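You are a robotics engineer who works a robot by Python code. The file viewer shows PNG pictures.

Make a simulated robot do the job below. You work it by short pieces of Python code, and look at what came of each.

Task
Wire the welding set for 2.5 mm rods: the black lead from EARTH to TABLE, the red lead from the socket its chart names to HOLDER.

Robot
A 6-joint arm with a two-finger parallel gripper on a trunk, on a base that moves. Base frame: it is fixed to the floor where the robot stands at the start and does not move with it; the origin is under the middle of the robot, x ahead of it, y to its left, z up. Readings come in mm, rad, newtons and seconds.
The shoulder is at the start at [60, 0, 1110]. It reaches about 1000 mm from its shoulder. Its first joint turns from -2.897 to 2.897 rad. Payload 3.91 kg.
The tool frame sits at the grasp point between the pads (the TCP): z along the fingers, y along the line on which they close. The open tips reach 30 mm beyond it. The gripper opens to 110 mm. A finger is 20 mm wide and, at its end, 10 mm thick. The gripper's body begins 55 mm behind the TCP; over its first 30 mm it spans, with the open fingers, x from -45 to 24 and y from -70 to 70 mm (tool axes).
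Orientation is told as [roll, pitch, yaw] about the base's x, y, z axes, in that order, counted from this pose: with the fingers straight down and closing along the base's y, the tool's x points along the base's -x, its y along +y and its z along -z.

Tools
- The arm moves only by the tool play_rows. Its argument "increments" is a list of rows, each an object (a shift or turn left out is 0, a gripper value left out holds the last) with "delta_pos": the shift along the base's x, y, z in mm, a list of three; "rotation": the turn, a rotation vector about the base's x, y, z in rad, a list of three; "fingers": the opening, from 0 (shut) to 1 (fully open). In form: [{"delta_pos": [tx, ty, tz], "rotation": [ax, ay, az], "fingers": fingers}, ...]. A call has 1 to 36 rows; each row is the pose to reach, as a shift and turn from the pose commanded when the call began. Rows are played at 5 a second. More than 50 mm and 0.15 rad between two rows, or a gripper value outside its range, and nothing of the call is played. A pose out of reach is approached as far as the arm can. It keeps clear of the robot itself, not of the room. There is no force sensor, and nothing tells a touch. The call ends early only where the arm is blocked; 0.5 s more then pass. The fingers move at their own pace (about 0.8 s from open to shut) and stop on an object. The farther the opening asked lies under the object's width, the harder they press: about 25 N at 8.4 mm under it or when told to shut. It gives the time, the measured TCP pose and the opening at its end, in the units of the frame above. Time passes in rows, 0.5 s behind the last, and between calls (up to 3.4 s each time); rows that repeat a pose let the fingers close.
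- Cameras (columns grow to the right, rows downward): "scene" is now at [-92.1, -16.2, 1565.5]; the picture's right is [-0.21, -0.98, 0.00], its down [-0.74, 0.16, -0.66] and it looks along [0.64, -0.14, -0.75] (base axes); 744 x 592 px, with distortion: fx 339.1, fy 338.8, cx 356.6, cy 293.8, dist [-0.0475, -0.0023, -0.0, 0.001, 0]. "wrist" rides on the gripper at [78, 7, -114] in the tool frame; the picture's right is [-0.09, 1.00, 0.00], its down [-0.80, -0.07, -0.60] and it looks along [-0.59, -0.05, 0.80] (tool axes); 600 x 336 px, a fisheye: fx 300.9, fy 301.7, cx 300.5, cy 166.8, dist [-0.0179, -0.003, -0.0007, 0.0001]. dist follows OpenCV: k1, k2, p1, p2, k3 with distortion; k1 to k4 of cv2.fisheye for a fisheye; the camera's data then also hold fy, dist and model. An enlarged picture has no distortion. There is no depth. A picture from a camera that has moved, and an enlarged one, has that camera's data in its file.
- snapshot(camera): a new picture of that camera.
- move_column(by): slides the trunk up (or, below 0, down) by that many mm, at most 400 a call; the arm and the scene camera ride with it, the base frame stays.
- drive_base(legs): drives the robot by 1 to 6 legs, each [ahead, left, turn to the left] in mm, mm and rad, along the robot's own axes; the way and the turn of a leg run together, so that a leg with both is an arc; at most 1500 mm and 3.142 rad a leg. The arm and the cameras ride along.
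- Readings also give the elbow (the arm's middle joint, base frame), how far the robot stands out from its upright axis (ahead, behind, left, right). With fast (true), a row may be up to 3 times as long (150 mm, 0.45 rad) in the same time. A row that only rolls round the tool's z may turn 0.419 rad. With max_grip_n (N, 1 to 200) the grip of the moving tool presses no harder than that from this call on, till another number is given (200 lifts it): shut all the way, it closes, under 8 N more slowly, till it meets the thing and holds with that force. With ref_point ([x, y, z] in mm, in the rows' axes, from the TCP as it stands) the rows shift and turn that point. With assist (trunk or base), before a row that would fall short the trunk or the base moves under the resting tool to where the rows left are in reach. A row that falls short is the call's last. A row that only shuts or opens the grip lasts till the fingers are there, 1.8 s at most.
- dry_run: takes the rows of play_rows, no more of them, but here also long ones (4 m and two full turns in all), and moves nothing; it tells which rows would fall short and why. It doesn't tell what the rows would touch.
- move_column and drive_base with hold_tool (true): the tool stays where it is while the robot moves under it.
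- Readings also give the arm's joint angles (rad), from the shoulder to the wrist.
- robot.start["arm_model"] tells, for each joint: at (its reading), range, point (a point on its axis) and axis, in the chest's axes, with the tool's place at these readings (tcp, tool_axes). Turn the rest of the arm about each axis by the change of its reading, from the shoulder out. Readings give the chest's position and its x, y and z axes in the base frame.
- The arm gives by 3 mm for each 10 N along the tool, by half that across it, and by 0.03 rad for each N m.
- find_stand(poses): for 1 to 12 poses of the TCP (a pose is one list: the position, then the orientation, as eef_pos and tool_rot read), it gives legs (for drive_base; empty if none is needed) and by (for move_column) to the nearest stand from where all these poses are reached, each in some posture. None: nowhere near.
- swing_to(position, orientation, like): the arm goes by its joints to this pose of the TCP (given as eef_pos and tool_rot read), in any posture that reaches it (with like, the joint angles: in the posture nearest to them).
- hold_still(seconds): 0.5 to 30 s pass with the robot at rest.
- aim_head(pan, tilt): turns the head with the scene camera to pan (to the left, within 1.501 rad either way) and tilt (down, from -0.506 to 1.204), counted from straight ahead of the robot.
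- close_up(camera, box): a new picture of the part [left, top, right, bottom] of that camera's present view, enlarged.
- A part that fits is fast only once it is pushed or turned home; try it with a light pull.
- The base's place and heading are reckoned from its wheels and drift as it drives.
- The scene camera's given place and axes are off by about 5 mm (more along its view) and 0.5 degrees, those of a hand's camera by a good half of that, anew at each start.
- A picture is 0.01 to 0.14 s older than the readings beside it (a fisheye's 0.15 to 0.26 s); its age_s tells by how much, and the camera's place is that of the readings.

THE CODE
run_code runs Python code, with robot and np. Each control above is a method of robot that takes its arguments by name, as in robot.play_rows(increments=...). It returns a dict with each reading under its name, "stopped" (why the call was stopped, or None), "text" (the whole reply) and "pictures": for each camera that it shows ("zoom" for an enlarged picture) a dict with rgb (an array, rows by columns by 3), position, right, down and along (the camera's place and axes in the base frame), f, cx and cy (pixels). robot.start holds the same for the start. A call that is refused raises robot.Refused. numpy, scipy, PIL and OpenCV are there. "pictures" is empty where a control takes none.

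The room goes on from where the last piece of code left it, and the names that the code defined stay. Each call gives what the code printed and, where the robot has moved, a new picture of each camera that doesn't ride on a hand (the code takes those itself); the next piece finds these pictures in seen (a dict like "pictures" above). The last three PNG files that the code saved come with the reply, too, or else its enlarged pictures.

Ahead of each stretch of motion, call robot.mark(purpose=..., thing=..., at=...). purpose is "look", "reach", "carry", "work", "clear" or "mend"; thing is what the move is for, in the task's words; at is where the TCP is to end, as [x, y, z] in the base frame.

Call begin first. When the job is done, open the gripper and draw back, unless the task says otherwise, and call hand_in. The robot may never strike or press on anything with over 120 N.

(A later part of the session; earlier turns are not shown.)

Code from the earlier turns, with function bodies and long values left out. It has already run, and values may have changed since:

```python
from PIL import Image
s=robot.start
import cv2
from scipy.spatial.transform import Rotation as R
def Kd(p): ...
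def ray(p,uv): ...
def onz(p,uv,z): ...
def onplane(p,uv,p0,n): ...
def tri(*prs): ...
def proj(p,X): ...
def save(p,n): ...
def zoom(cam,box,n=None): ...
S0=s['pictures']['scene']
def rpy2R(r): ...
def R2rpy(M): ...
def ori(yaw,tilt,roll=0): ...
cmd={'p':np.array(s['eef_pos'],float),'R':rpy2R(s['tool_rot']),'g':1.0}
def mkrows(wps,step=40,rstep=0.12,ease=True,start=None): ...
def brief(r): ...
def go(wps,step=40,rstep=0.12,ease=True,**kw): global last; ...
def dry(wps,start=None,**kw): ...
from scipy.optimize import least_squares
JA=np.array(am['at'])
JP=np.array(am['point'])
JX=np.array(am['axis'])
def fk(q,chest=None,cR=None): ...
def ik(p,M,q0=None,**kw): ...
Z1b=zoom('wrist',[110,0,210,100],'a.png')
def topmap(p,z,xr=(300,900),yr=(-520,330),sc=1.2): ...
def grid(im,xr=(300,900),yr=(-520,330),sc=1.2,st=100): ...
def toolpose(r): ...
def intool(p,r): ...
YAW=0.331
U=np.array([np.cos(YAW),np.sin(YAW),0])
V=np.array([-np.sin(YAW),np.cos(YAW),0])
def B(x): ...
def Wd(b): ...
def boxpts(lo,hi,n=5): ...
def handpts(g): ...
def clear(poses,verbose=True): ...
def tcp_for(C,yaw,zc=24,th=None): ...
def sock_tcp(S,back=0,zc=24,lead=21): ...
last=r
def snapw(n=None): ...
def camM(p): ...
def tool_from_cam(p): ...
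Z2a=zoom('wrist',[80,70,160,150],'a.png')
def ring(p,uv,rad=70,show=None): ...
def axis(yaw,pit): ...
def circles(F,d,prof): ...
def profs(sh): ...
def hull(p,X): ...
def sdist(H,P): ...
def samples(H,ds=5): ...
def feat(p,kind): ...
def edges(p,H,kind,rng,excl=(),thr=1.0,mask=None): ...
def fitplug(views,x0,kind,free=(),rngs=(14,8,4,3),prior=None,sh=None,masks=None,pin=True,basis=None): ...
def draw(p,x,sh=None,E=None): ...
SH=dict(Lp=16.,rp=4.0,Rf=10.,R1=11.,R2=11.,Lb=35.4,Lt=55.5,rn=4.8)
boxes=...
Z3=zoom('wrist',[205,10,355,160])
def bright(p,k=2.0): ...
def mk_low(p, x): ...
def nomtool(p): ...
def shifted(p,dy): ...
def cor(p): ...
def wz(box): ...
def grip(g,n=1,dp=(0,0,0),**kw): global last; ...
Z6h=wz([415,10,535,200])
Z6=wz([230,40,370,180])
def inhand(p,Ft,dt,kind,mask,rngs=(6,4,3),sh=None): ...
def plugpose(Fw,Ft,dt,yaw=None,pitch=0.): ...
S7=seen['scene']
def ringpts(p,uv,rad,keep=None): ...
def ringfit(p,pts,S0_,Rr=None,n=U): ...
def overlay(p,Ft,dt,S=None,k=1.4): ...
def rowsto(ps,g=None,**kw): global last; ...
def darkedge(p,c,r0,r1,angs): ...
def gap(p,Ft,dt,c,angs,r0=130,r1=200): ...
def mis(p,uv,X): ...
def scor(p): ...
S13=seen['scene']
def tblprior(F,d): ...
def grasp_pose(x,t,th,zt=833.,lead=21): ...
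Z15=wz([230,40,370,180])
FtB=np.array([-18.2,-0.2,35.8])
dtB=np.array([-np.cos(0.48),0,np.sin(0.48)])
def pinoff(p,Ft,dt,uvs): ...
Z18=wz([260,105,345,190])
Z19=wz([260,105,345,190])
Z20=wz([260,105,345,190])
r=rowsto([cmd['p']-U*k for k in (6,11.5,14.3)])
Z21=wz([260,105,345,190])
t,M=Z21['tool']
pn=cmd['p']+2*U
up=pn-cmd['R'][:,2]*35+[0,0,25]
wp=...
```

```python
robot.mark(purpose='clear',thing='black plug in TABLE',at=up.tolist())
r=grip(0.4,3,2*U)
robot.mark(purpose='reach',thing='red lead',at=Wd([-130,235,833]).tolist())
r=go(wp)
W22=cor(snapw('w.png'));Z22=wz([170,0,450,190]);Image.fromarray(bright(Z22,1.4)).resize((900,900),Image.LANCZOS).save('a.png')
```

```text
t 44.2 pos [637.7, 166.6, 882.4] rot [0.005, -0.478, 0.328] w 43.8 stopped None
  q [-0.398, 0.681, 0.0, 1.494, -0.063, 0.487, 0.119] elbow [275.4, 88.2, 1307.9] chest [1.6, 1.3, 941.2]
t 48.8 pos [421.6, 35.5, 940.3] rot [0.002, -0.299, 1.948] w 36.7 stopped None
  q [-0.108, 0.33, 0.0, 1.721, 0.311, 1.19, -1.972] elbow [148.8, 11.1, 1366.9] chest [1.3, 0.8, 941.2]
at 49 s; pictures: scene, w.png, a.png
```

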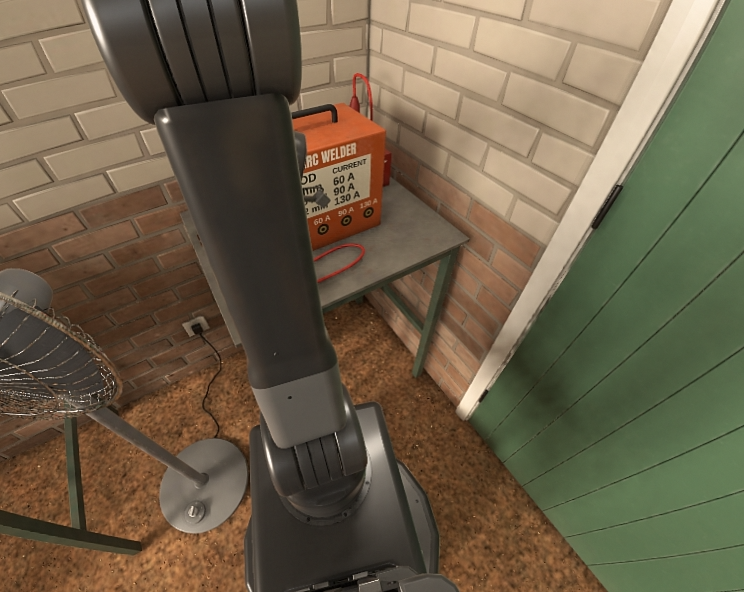

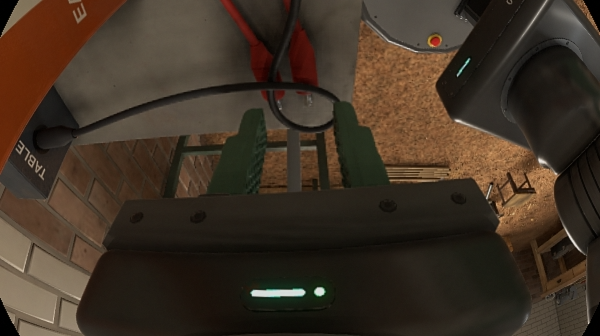

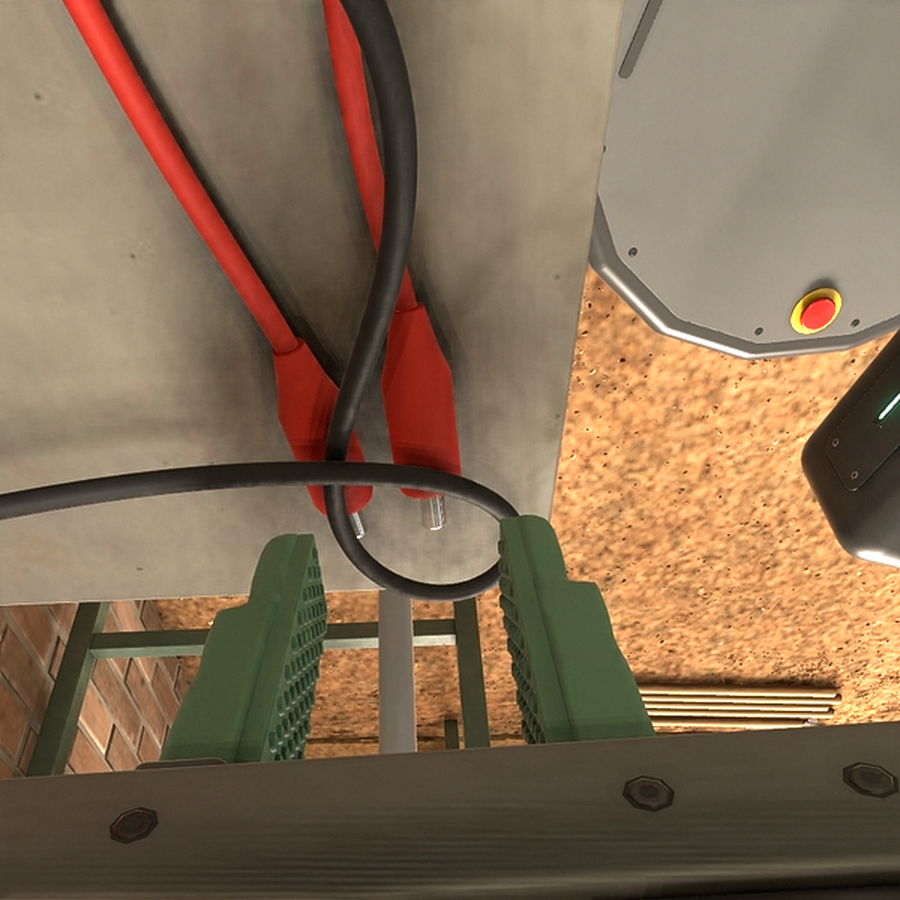

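```python
S22=seen['scene'];Zs4=zoom('scene',[305,225,385,295],'a.png')
print('wall',B(tri((cor(Z1b),(190,497)),(cor(Z2a),(141,528)))[0]),tri((cor(Z2a),(141,528)),(cor(Z3),(400,577))),B(tri((cor(Z2a),(141,528)),(cor(Z3),(400,577)))[0]))
print('bench right edge',B(onz(cor(Z3),(200,469),800)),B(onz(cor(Z3),(480,479),800)))
k=600/900
for n,uv,z_ in [('r1 neck',(407,305),808),('r1 tip',(435,522),815),('r2 neck',(287,345),808),('r2 tip',(355,530),815),('r2 cable',(82,10),804),('r1 cable',(338,10),804),('edge',(585,270),800),('edge',(553,510),800),('left edge',(200,598),800)]:
    print(n,B(onz(Z22,(uv[0]*k,uv[1]*k),z_)))
def wid(p,a,b): oa,va=ray(p,np.array(a)*k);_,vb=ray(p,np.array(b)*k);return np.arccos(va@vb),oa,(va+vb)/2
an,o,v=wid(Z22,(143,146),(166,132));Dc=an*(804-o[2])/v[2];print('cable dia',Dc)
for a,b in [((381,100),(413,97)),((372,270),(402,275)),((333,400),(359,406)),((200,463),(201,488)),((400,464),(398,487)),((10,493),(12,518)),((430,583),(430,600))]:
    an,o,v=wid(Z22,a,b);print(a,B(o+v*Dc/an))
```

```text
wall [ -25.983 -348.748  815.292] (array([ 689.958, -453.551,  815.632]), [1.4, 1.4]) [ -25.054 -350.326  815.632]
bench right edge [ -80.976 -322.211  800.   ] [  -6.434 -321.977  800.   ]
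r1 neck [-122.099  204.64   808.   ]
r1 tip [-128.791  280.722  815.   ]
r2 neck [-85.683 214.914 808.   ]
r2 tip [-99.635 282.763 815.   ]
r2 cable [-52.747 136.746 804.   ]
r1 cable [-109.54   139.191  804.   ]
edge [-174.061  201.173  800.   ]
edge [-174.436  290.81   800.   ]
left edge [-28.654 330.323 800.   ]
cable dia 6.669235850174944
(381, 100) [-121.891  146.914  835.515]
(372, 270) [-118.015  173.141  854.271]
(333, 400) [-105.616  204.675  854.653]
(200, 463) [-63.046 225.721 853.505]
(400, 464) [-117.489  239.188  840.5  ]
(10, 493) [-11.397 227.413 860.348]
(430, 583) [-126.252  314.977  816.771]
at 49 s; pictures: a.png
```

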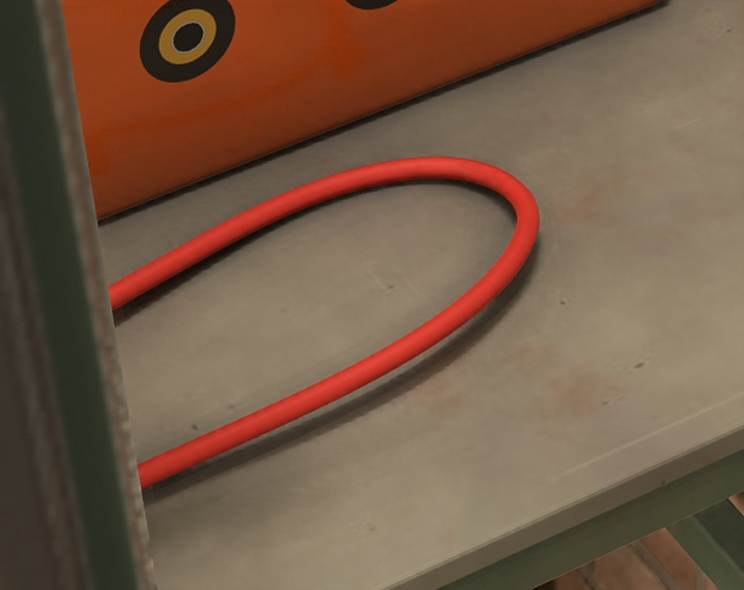

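```python
boxes['wall']=([-600,-500,0],[600,-349,2500]);boxes['bench']=([-175,-322,770],[370,330,800])
boxes['pE']=([-60,96,845],[0,119,870]);boxes['pT']=([100,241,845],[160,264,870])
for uv,z_ in [((430,168),804),((495,180),806),((528,220),809),((505,272),812),((430,335),812),((300,405),810)]: print(B(onz(scor(Zs4),uv,z_)))
CL=onz(scor(Zs4),(527,225),809)
ML=ori(YAW,0.15);pL=np.r_[CL[:2],832.5]-ML[:,2]*[1,1,0]*24;print(B(pL))
wp=[(Wd([-125,110,950]),ori(1.3,0.25),0.33),(Wd([-100,0,925]),ori(0.6,0.18),0.33),(pL+[0,0,45],ML,0.33)]
clear(mkrows(wp+[(pL,ML)])[1]);d=dry(wp)
if 'every row' in d['text']:
    robot.mark(purpose='reach',thing='red lead, loop',at=pL.tolist())
    r=go(wp,rstep=0.13)
    W23=cor(snapw('w.png'));Z23=wz([200,0,420,170]);Image.fromarray(bright(Z23,1.3)).save('a.png')
```

```text
[-34.762 -35.732 804.   ]
[-52.184 -48.997 806.   ]
[-76.093 -46.109 809.   ]
[-94.952 -26.095 812.   ]
[-106.47     6.923  812.   ]
[-110.003   52.588  810.   ]
[-81.447 -44.639 832.5  ]
{('fing', 'bench'): (1.3, 16)} q end [ 0.274  0.691  0.     1.549  0.121  0.781 -0.686] 0.0
16 every row is in reach
t 53.0 pos [536.7, -182.7, 877.9] rot [-0.001, -0.15, 0.337] w 36.7 stopped None
  q [0.274, 0.618, 0.0, 1.517, 0.108, 0.887, -0.674] elbow [261.2, -55.1, 1320.5] chest [1.2, 0.6, 942.3]
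at 53 s; pictures: scene, w.png, a.png
```

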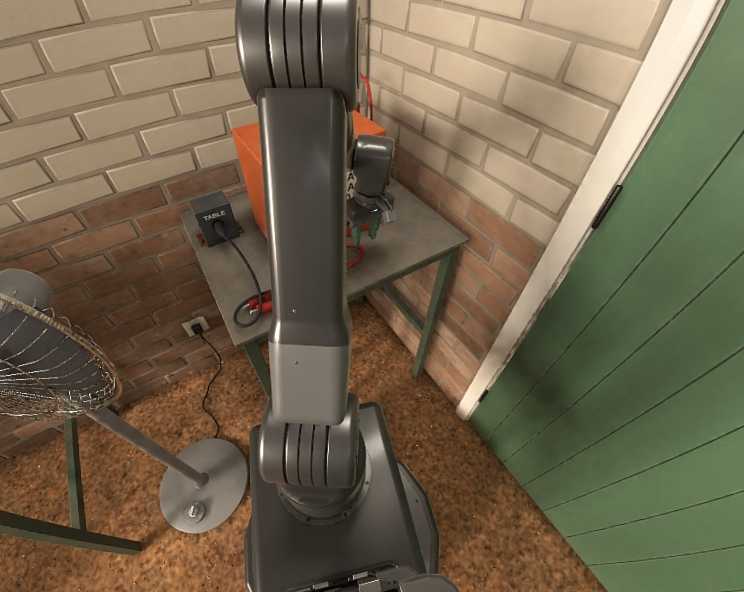

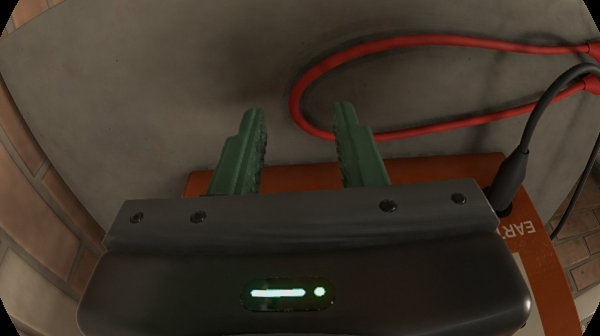

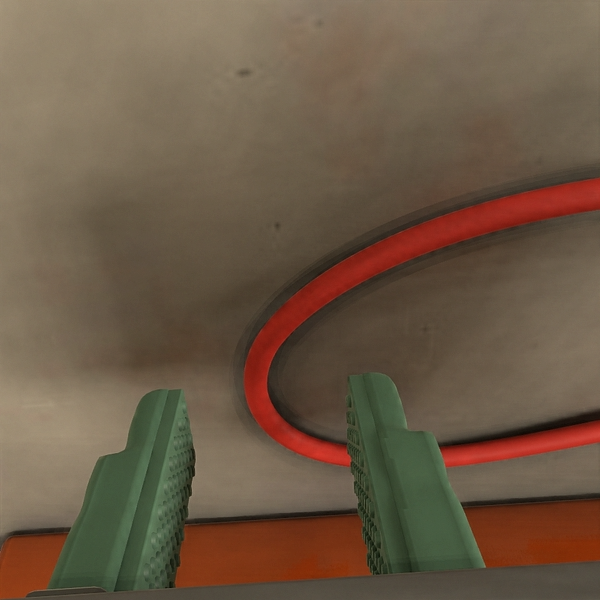

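```python
for uv,z_ in [((340,455),804),((275,425),805),((255,378),807),((280,322),809),((350,272),811),((450,226),811)]: print(B(onz(Z23,uv,z_)))
CL=onz(Z23,(255,378),807);e=cmd['p']-W23['tool'][0];e[2]=0
pL=np.r_[CL[:2],832.8]-ML[:,2]*[1,1,0]*26+e;print(B(pL),e)
clear(mkrows([(pL,ML)])[1])
r=go([(pL+[0,0,10],ML,0.28),(pL,ML,0.25)],step=18)
r=grip(0.0,3)
Z24=wz([230,40,370,180]);Image.fromarray(bright(Z24,1.5)).save('a.png')
```

```text
[-31.354 -22.678 804.   ]
[-46.272 -43.181 805.   ]
[-65.388 -47.672 807.   ]
[-83.859 -38.978 809.   ]
[-97.361 -20.03  811.   ]
[-106.947    4.424  811.   ]
[-67.804 -49.445 832.8  ] [ 1.965 -1.2    0.   ]
{('fing', 'bench'): (1.6, 1), ('wrist', 'welder'): (32.6, 1), ('fore', 'welder'): (40.5, 1)} q end [ 0.266  0.714  0.     1.507  0.117  0.798 -0.674] 0.0
t 54.3 pos [551.4, -182.8, 830.8] rot [-0.001, -0.151, 0.329] w 28.0 stopped None
  q [0.264, 0.714, 0.0, 1.508, 0.115, 0.794, -0.668] elbow [292.9, -63.3, 1298.6] chest [1.4, 0.5, 942.3]
t 55.5 pos [551.2, -182.9, 831.2] rot [0.0, -0.151, 0.329] w 6.1 stopped None
  q [0.265, 0.714, 0.0, 1.508, 0.117, 0.798, -0.67] elbow [293.5, -63.4, 1298.5] chest [1.3, 0.5, 942.3]
at 56 s; pictures: scene, a.png
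```

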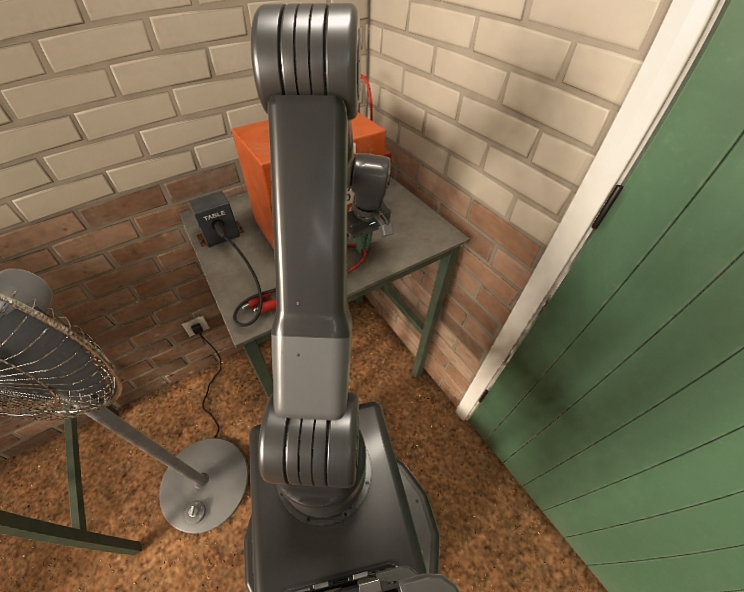

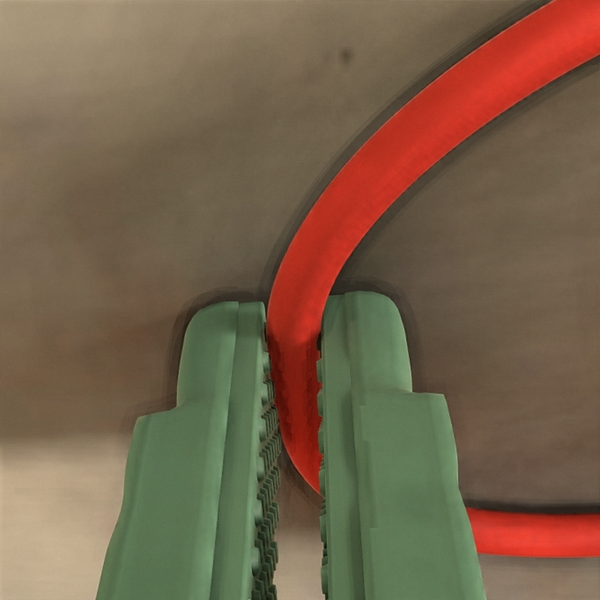

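```python
wp=[(Wd([-76,-70,845]),ML),(Wd([-102,-160,852]),ML),(Wd([-106,-245,848]),ML),(Wd([-106,-272,837]),ML)]
clear(mkrows(wp,step=24)[1])
robot.mark(purpose='carry',thing='red lead, out from under the black lead',at=wp[-1][0].tolist())
r=go(wp,step=24)
W25=cor(snapw('w.png'));Zs5=zoom('scene',[195,190,395,350],'a.png')
```

```text
{('fing', 'bench'): (5.6, 0), ('body', 'wall'): (17.0, 11), ('wrist', 'welder'): (35.2, 0), ('wrist', 'wall'): (29.3, 11), ('fore', 'welder'): (43.2, 0), ('fore', 'wall'): (19.0, 11)} q end [ 0.596  0.979  0.     0.955  0.133  1.119 -0.98 ] 0.0
t 58.3 pos [587.3, -405.3, 836.7] rot [0.0, -0.151, 0.329] w 6.1 stopped None
  q [0.595, 0.977, 0.0, 0.958, 0.133, 1.117, -0.977] elbow [330.3, -182.7, 1221.1] chest [1.7, -1.2, 941.2]
at 58 s; pictures: scene, w.png, a.png
```

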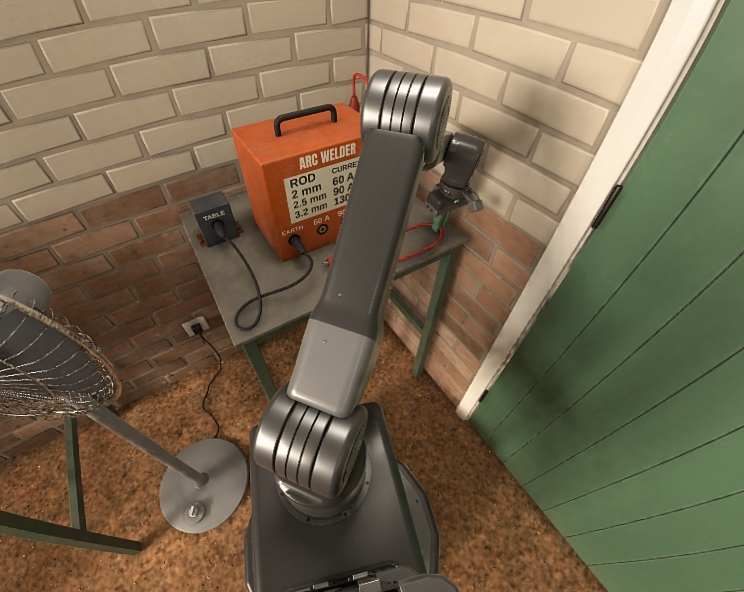

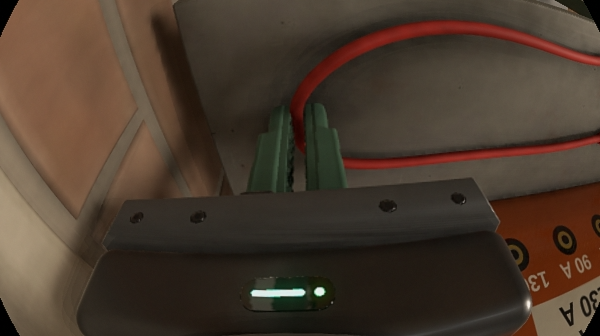

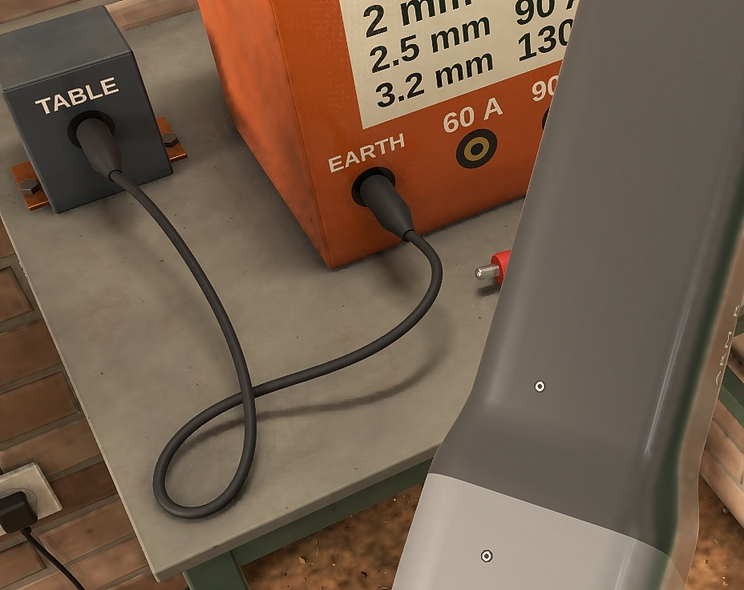

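```python
print('tip',B(onz(scor(Zs5),(479,273),812)),'F',B(onz(scor(Zs5),(499,269),812)))
for uv in [(599,60),(500,32),(430,27),(599,139),(500,152),(400,162)]: print(B(onz(W25,uv,805)))
up=cmd['p']+[0,0,60]+12*V
wp=[(up,ML,0.25),(Wd([-115,-150,935]),ori(0.8,0.25),0.28),(Wd([-105,-50,925]),ori(1.5,0.38),0.3),(Wd([-95,-10,895]),ori(1.85,0.45),0.3)]
clear(mkrows(wp,start=dict(cmd,g=0.25))[1]);d=dry(wp)
```

```text
tip [-66.058  64.043 812.   ] F [-69.699  50.551 812.   ]
[-150.247  -50.915  805.   ]
[-155.553 -157.656  805.   ]
[-154.644 -201.582  805.   ]
[-72.422   8.045 805.   ]
[ -65.006 -126.275  805.   ]
[ -62.626 -207.526  805.   ]
{('fing', 'bench'): (19.0, 0), ('body', 'welder'): (35.2, 16), ('body', 'wall'): (19.6, 0), ('wrist', 'wall'): (31.9, 0), ('fore', 'welder'): (42.0, 16), ('fore', 'wall'): (21.6, 0)} q end [ 0.349  0.693  0.     1.329  0.364  1.405 -2.313] 0.0
17 every row is in reach
at 58 s; pictures: scene
```

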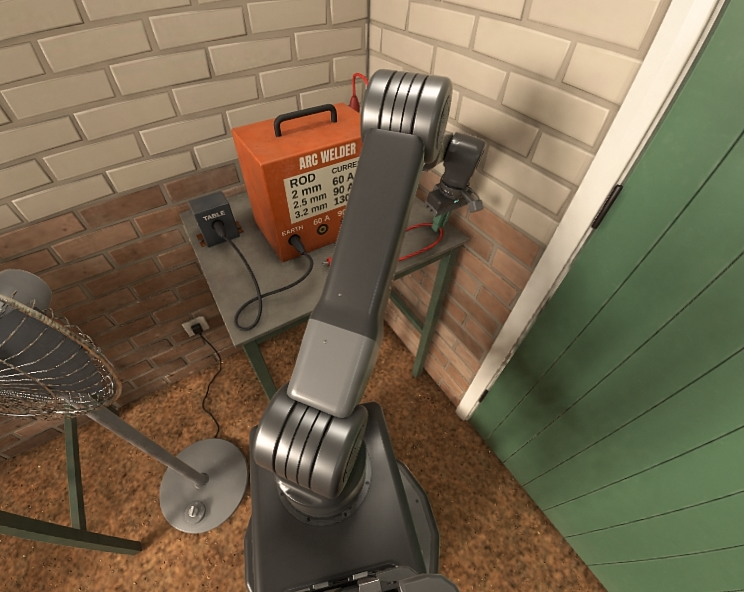

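```python
robot.mark(purpose='clear',thing='red lead, loop',at=up.tolist())
r=grip(0.25,3)
wp=[(up,ML,0.25),(Wd([-112,-150,935]),ori(0.8,0.25),0.28),(Wd([-100,-50,920]),ori(1.45,0.4),0.32),(Wd([-85,3,890]),ori(1.78,0.48),0.34)]
clear(mkrows(wp)[1])
robot.mark(purpose='reach',thing='red lead, plug',at=Wd([-74,18,833]).tolist())
r=go(wp,rstep=0.13)
W26=cor(snapw('w.png'));Z26=wz([230,0,430,170]);Image.fromarray(bright(Z26,1.3)).save('a.png')
```

```text
t 59.5 pos [588.7, -405.3, 835.3] rot [0.001, -0.15, 0.327] w 27.1 stopped None
  q [0.593, 0.979, 0.0, 0.955, 0.133, 1.119, -0.976] elbow [335.4, -184.9, 1223.8] chest [1.7, -1.2, 941.2]
{('fing', 'bench'): (19.4, 0), ('body', 'welder'): (25.9, 15), ('body', 'wall'): (19.7, 0), ('wrist', 'welder'): (41.3, 15), ('wrist', 'wall'): (32.0, 0), ('fore', 'welder'): (38.6, 15), ('fore', 'wall'): (21.7, 0)} q end [ 0.336  0.697  0.     1.341  0.412  1.382 -2.252] 0.0
t 63.0 pos [518.1, -139.2, 891.4] rot [-0.002, -0.483, 1.781] w 37.2 stopped None
  q [0.34, 0.698, 0.0, 1.337, 0.415, 1.388, -2.257] elbow [284.2, -75.9, 1302.7] chest [1.6, -0.2, 940.6]
at 63 s; pictures: scene, w.png, a.png
```

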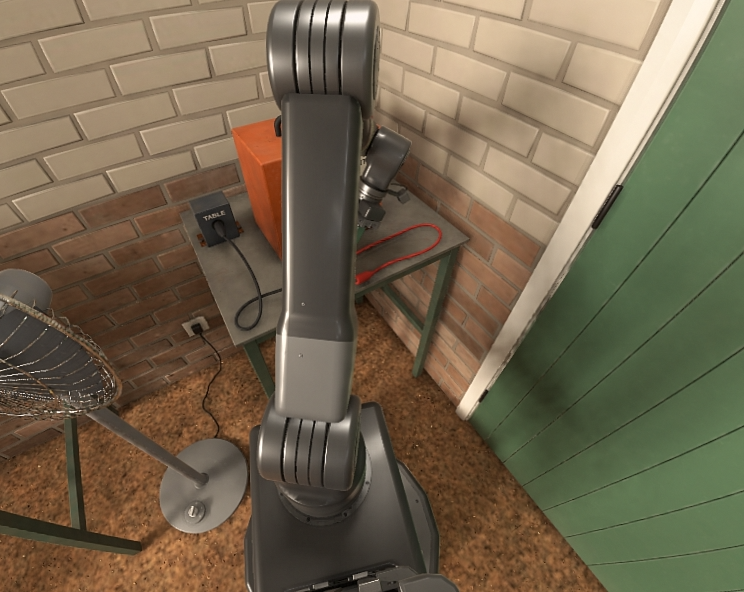

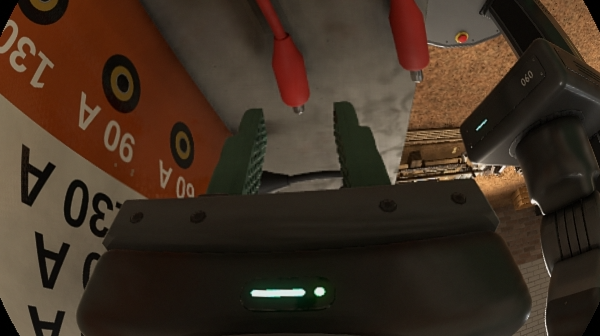

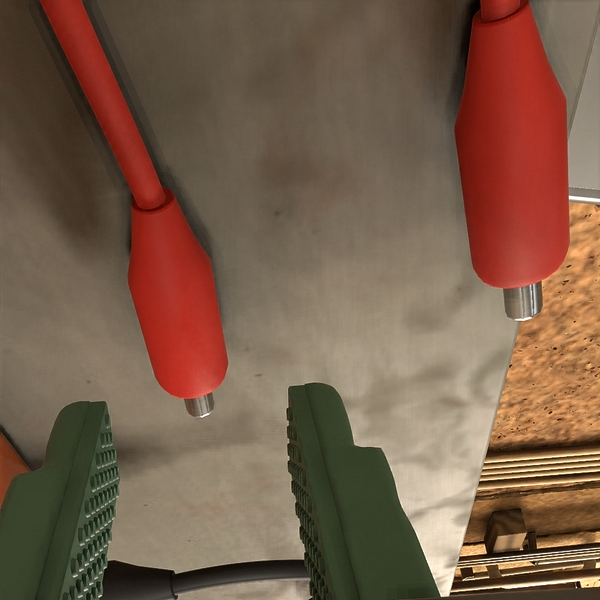

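```python
def init_from(p,neck,tip):
    a=onz(p,neck,809);b=onz(p,tip,813);y=np.arctan2(*(b-a)[[1,0]]);return np.r_[a+55.5*axis(y,0.05),y,0.05]
x2r,_,E2=fitplug([Z26],init_from(Z26,(152,199),(200,405)),'red',pin=False,rngs=(14,8,4,3))
x1r,_,E1=fitplug([Z26],init_from(Z26,(500,10),(523,305)),'red',pin=False,rngs=(18,10,4,3))
for x in(x2r,x1r):
    d=axis(*x[3:]);print('F',B(x[:3]),'cone',B(x[:3]-35*d),'neck',B(x[:3]-55*d))
print('edge',B(onz(Z26,(516,340),800)),B(onz(Z26,(480,480),800)),B(onz(Z26,(590,40),800)))
Image.fromarray(draw(dict(Z26,rgb=draw(Z26,x2r,SH,E2[0])),x1r,SH,E1[0])).save('a.png')
Zs6=zoom('scene',[345,205,465,305],'b.png')
```

```text
F [508.724 -85.119 811.689] yaw,pitch [1.86  0.142] rms mm 0.187 {}
F [ 433.396 -138.496  815.004] yaw,pitch [2.085 0.229] rms mm 0.168 {}
F [-76.714  57.007 811.689] cone [-78.176  22.388 806.748] neck [-79.012   2.606 803.925]
F [-165.3     31.008  815.004] cone [-159.073   -2.507  807.067] neck [-155.515  -21.658  802.532]
edge [-175.487   80.223  800.   ] [-175.256  166.86   800.   ] [-175.091  -11.685  800.   ]
at 63 s; pictures: a.png, b.png
```

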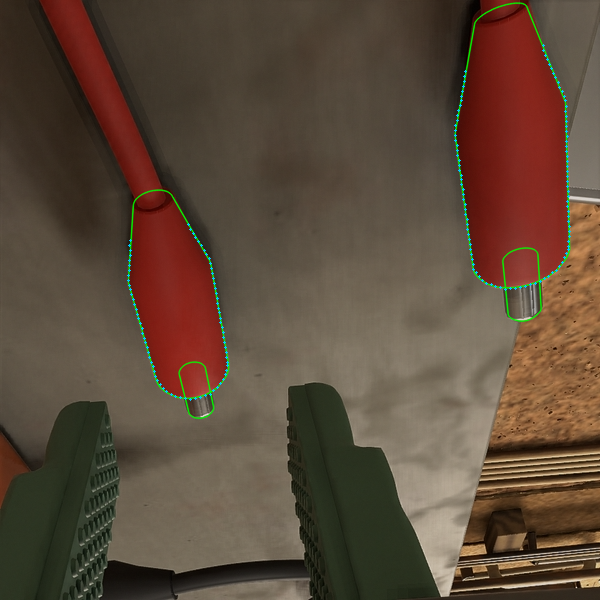

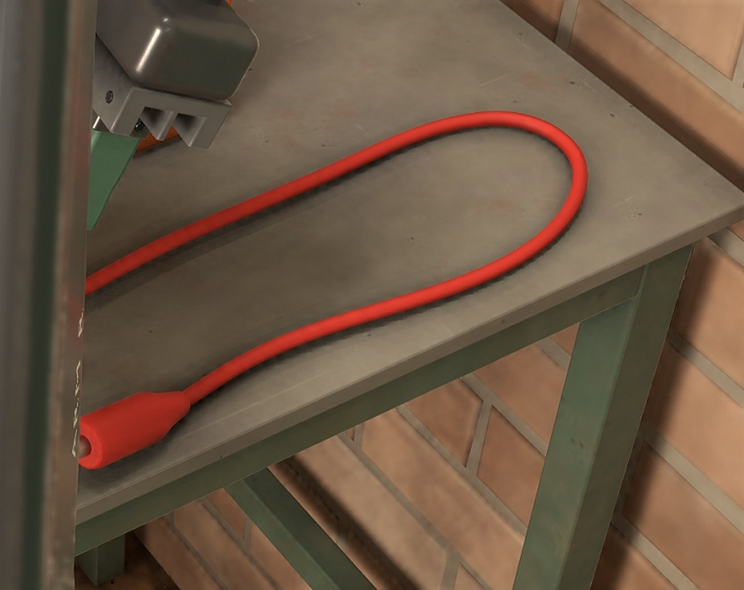

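```python
x1r,_,E1=fitplug([Z26],x1r,'red',pin=False,rngs=(4,3),prior=lambda F,d:10*tblprior(F,d))
x2r,_,E2=fitplug([Z26],x2r,'red',pin=False,rngs=(4,3),prior=lambda F,d:10*tblprior(F,d))
pR,MR,zc=grasp_pose(x1r,Z26['tool'][0],0.63,zt=832.3);print(B(pR),zc)
wp=[(pR+[8,-6,48],ori(x1r[3]-0.05,0.6),0.36),(pR+[1,-2,28],MR,0.36)]
clear(mkrows(wp+[(pR,MR)],step=25)[1]);d=dry(wp+[(pR,MR)])
if 'every row' in d['text']:
    robot.mark(purpose='reach',thing='red lead, plug',at=pR.tolist())
    r=go(wp,step=25)
    Z27=wz([230,20,370,170]);t,M=Z27['tool']
    x27,_,E=fitplug([Z27],x1r,'red',pin=False,rngs=(20,10,5,3));x27b,_,E=fitplug([Z27],x27,'red',pin=False,rngs=(4,3),prior=lambda F,d:10*tblprior(F,d))
    print(M.T@(x27[:3]-t),M.T@axis(*x27[3:]))
    Image.fromarray(np.hstack([draw(Z27,x27,SH,E[0]),draw(Z27,x27b,SH)])).save('a.png')
```

```text
F [ 434.307 -139.745  815.56 ] yaw,pitch [2.099 0.141] rms mm 0.229 {}
F [509.238 -87.566 812.908] yaw,pitch [1.847 0.063] rms mm 0.229 {}
[-155.685   -4.156  832.3  ] 24.371349207691384
{('fing', 'bench'): (2.2, 6), ('body', 'welder'): (33.3, 0), ('fore', 'welder'): (43.3, 0)} q end [ 0.425  0.816  0.     1.394  0.349  1.472 -2.656] 0.0
6 every row is in reach
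t 65.1 pos [453.7, -170.9, 859.1] rot [0.0, -0.634, 2.098] w 38.9 stopped None
  q [0.428, 0.777, 0.0, 1.372, 0.346, 1.536, -2.637] elbow [299.4, -108.8, 1284.3] chest [1.7, -0.4, 940.6]
F [ 435.001 -138.801  815.715] yaw,pitch [2.086 0.24 ] rms mm 0.181 {}
F [ 436.155 -141.142  816.46 ] yaw,pitch [2.085 0.168] rms mm 0.252 {}
[-6.498 -0.285 58.44 ] [-0.925 -0.014  0.381]
at 65 s; pictures: scene, a.png
```

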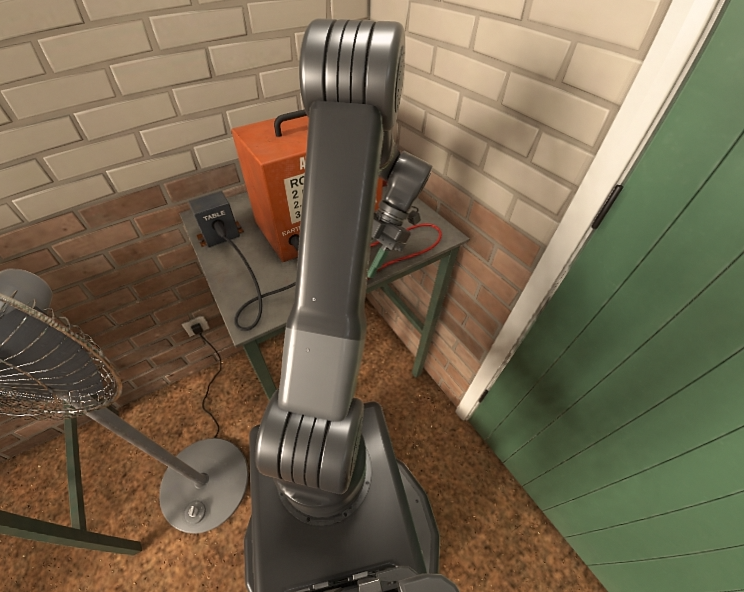

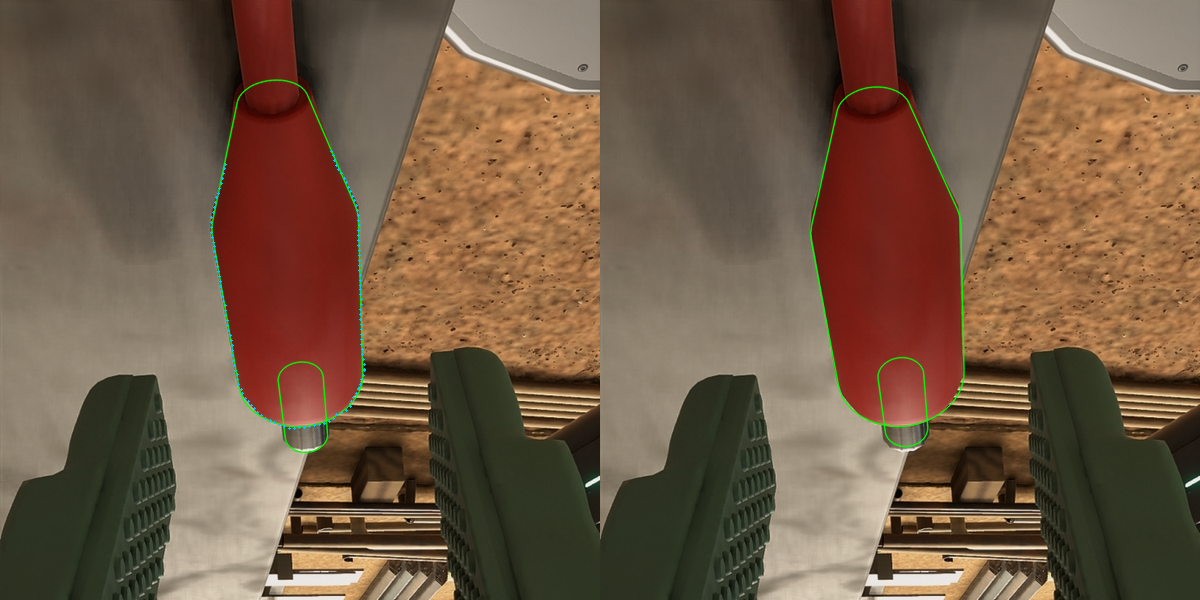

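```python
pR,MR,zc=grasp_pose(x27b,t,0.63,zt=832.0);print(B(pR),zc)
r=go([(pR+[0,0,8],MR,0.32),(pR,MR,0.3)],step=18)
Z28=wz([230,40,370,180]);t,M=Z28['tool'];print(t)
x28,_,E=fitplug([Z28],x27b,'red',pin=False,rngs=(14,6,3),masks=[lambda q:q[1]>345])
FtR,dtR=M.T@(x28[:3]-t),M.T@axis(*x28[3:]);print(FtR,dtR,np.arctan2(dtR[2],-dtR[0]))
r=grip(0.0,3)
Z29=wz([230,40,370,180])
Image.fromarray(np.hstack([draw(dict(Z28,rgb=bright(Z28,1.3)),x28,SH,E[0]),overlay(Z29,FtR*[1,0,1],dtR*[1,0,1],k=1.3)])).save('a.png')
```

```text
[-156.392   -4.021  832.   ] 23.583792105259565
t 66.1 pos [454.0, -168.9, 831.3] rot [0.003, -0.635, 2.091] w 33.2 stopped None
  q [0.428, 0.822, 0.0, 1.391, 0.353, 1.475, -2.653] elbow [316.5, -115.1, 1271.3] chest [1.7, -0.4, 940.6]
[ 452.861 -169.633  832.433]
F [ 433.097 -136.379  816.984] yaw,pitch [2.086 0.202] rms mm 0.145 {}
[-22.015   0.524  35.357] [-0.908 -0.006  0.418] 0.4317451367812318
t 67.3 pos [454.0, -168.5, 831.6] rot [0.003, -0.636, 2.082] w 20.9 stopped None
  q [0.429, 0.82, 0.0, 1.393, 0.358, 1.473, -2.648] elbow [316.5, -115.1, 1271.3] chest [1.6, -0.4, 940.6]
at 67 s; pictures: scene, a.png
```

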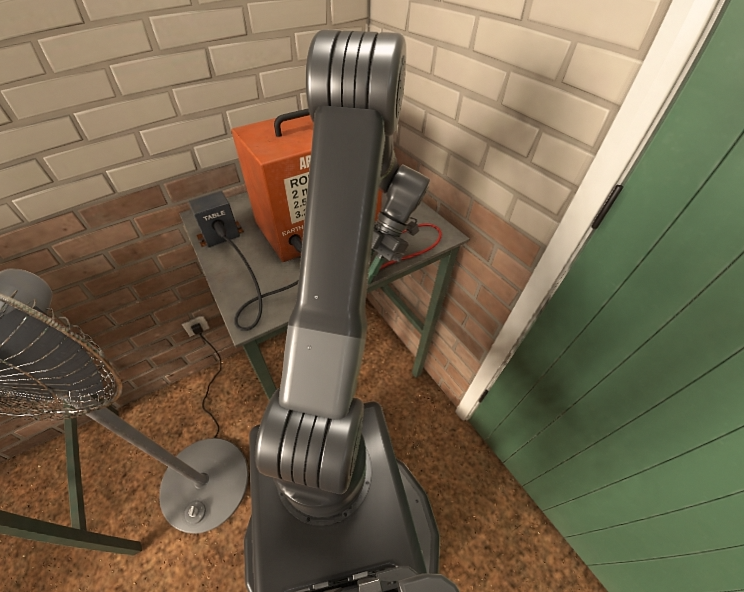

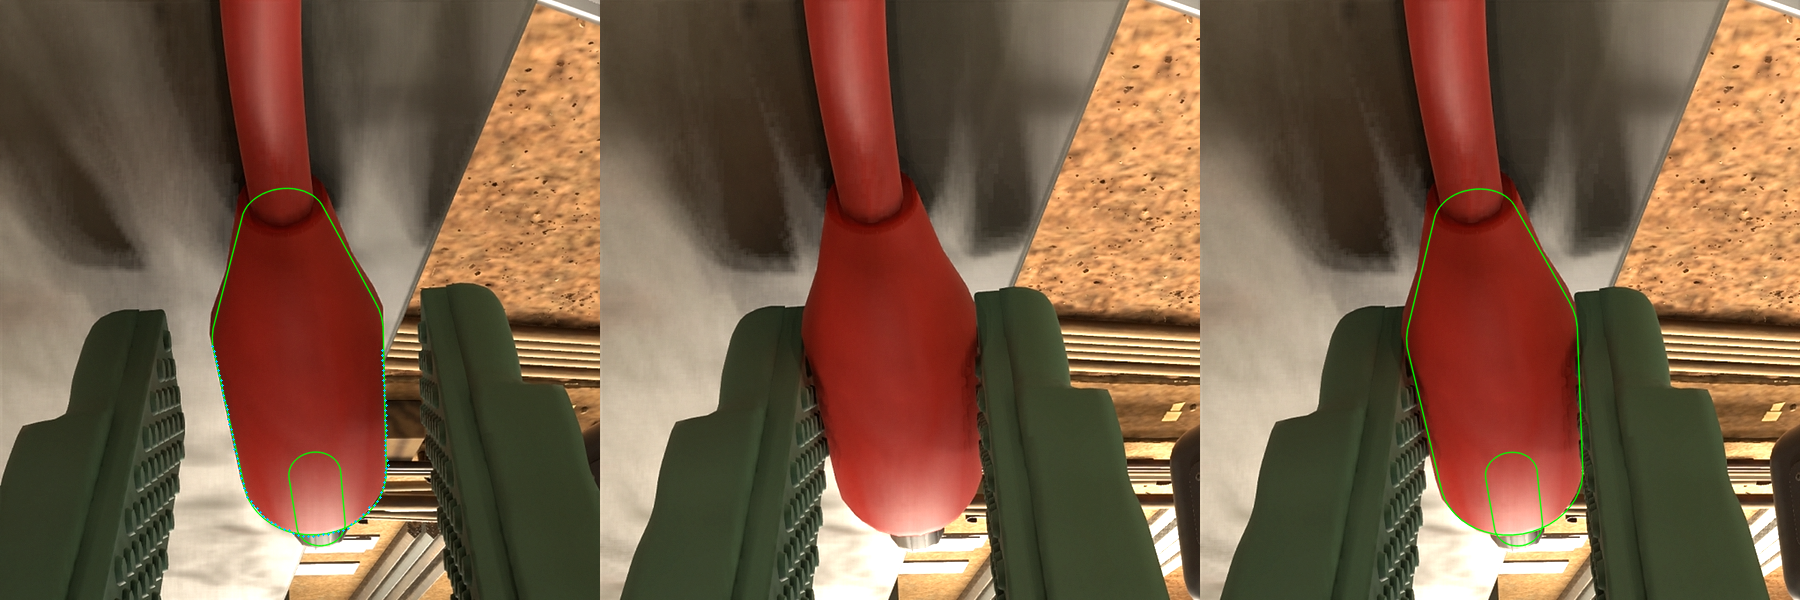

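```python
def feats(p,Fx,Fz,th):
    t,M=p['tool'];F=t+M@np.array([Fx,-0.2,Fz]);d=M@np.array([-np.cos(th),0,np.sin(th)])
    return np.array([proj(p,circles(F,d,[(-55.5,5.6)]))[:,1].max(),proj(p,circles(F,d,profs(SH)[0][:2]))[:,1].max(),proj(p,circles(F,d,[(17,4.15)]))[:,1].max()])
oA=np.array([261,533,541])-feats(Z6,-18.86,32.7,0.488);oB=np.array([230,517,528])-feats(Z15,-18.2,35.8,0.48);print(oA,oB)
def solve_inhand(p,ys,zt,th0,x0):
    def f(x):
        Fx,Fz,th=x;pit=th0-th;Fh=zt-Fz*np.cos(th0)-Fx*np.sin(th0)
        return np.r_[(feats(p,*x)+(oA+oB)/2-ys)/1.5,(Fh-35.4*np.sin(pit)-11*np.cos(pit)-799.7)/0.8]
    o=least_squares(f,x0);print(o.x,o.fun);return np.array([o.x[0],-0.2,o.x[1]]),np.array([-np.cos(o.x[2]),0,np.sin(o.x[2])])
FtR,dtR=solve_inhand(Z29,[236,535,548],831.8,0.633,[-21,34,0.45])
# the holder's lead and handle, from two views
print('lead foot',B(onz(Z6h,(228,303),908)),'box top',B(onplane(Z6h,(266,236),Wd([161,0,0]),U)),B(onplane(Z6h,(136,311),Wd([161,0,0]),U)))
print('lead top',B(tri((Z6h,(374,563)),(scor(S7),(359,74)))[0]))
SHo=Wd([161,-248.5,858.7]);pH,MH=plugpose(SHo-48*U,FtR,dtR);print(B(pH))
wp=[(cmd['p']+[3,-4,45],MR),(Wd([-135,-80,905]),ori(1.55,0.55)),(Wd([-100,-185,915]),ori(0.9,0.48)),(Wd([-40,-245,900]),ori(0.42,0.46)),(pH-50*U+[0,0,6],MH),(pH,MH)]
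clear(mkrows(wp+[(pH+55*U,MH)])[1]);d=dry(wp+[(pH+58*U,MH)])
```

```text
[-3.35   2.361 -1.553] [-13.624   2.54   -0.84 ]
[-18.439  31.264   0.44 ] [ 0.076 -0.469  0.334  0.25 ]
lead foot [ 210.14  -248.116  908.   ] box top [ 161.    -204.403  909.194] [ 161.    -291.773  906.299]
lead top [ 270.525 -243.434 1104.212]
[  83.01  -248.3    879.146]
{('fing', 'holder'): (0.2, 21), ('fing', 'bench'): (15.4, 0), ('body', 'welder'): (39.7, 17), ('body', 'holder'): (33.8, 21), ('body', 'wall'): (38.8, 16), ('fore', 'welder'): (-41.3, 21), ('fore', 'wall'): (39.4, 16)} q end [ 0.378  1.202  0.     0.389  0.298  1.221 -0.765] 0.0
22 every row is in reach
at 67 s; pictures: scene
```

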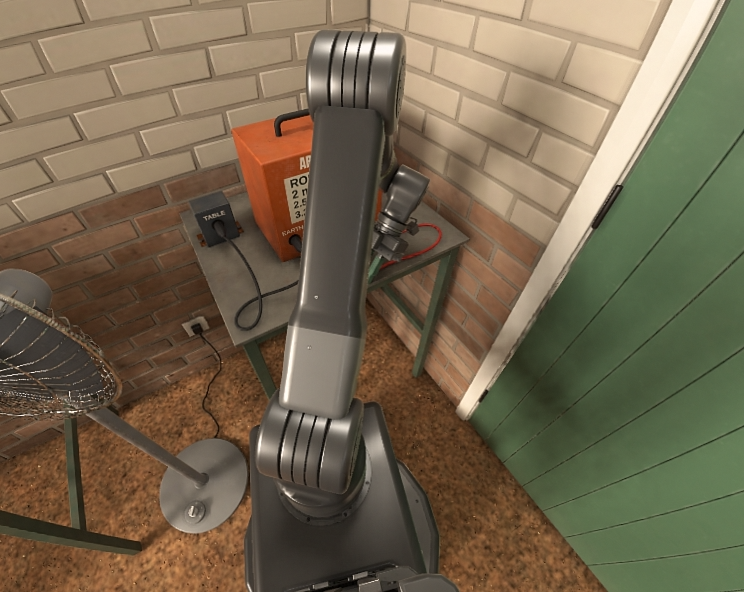

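```python
def fkall(q,chest=None,cR=None):
    chest=np.array(last['chest position'] if chest is None else chest,float);cR=np.array(last['chest axes']).T if cR is None else cR
    M=np.eye(3);t=np.zeros(3);pts=[];ax=[]
    for i in range(7):
        pts.append(M@JP[i]+t);ax.append(M@JX[i])
        if i==2: continue
        Ri=R.from_rotvec(JX[i]/np.linalg.norm(JX[i])*(q[i]-JA[i])).as_matrix()
        t=M@(JP[i]-Ri@JP[i])+t;M=M@Ri
    P=np.array(pts)@cR.T+chest;A=np.array(ax)@cR.T
    W=P[4]+A[4]*((P[5]-P[4])@A[4])
    return P,A,W
P,A,Wc=fkall(JA,[0,0,0],np.eye(3));print(Wc,np.linalg.norm(Wc-P[5]),(P[5]-Wc)@A[5],np.linalg.norm(Wc-P[4]))
def armdraw(p,q,chest):
    P,A,W=fkall(q,chest);im=p['rgb'].copy()
    def ln(a,b,c): u=proj(p,np.linspace(a,b,8));cv2.polylines(im,[u.astype(np.int32)],False,c,1,cv2.LINE_AA)
    ln(P[4],W,(0,255,0));n=(P[5]-W)/np.linalg.norm(P[5]-W);ln(W-45*n,P[5]+45*n,(255,255,0));ln(P[5],P[6],(0,255,255))
    for c,d,r_ in [(W,n,40),(W-35*n,n,40),(P[5]+40*n,n,40),(W-100*A[4],A[4],45),(P[4],A[4],45)]:
        cv2.polylines(im,[proj(p,circles(c,d,[(0,r_)])).astype(np.int32)],True,(255,0,255),1,cv2.LINE_AA)
    return im
Za=zoom('scene',[335,120,475,290])
a=armdraw(scor(Za),last['joint angles'],last['chest position'])
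b=armdraw(scor(S0),s['joint angles'],s['chest position'])
c=armdraw(scor(S13),[0.52,0.744,0,1.395,-0.017,0.499,0.033],[0.9,-0.3,941.4])
Image.fromarray(a).save('a.png');Image.fromarray(b[:400,:400]).resize((800,800),Image.LANCZOS).save('b.png');Image.fromarray(c[60:260,330:530]).resize((800,800),Image.LANCZOS).save('c.png')
```

```text
[146.26  310.45  346.018] 65.09511018759319 -65.0925421939779 244.85252986594347
at 67 s; pictures: a.png, b.png, c.png
```

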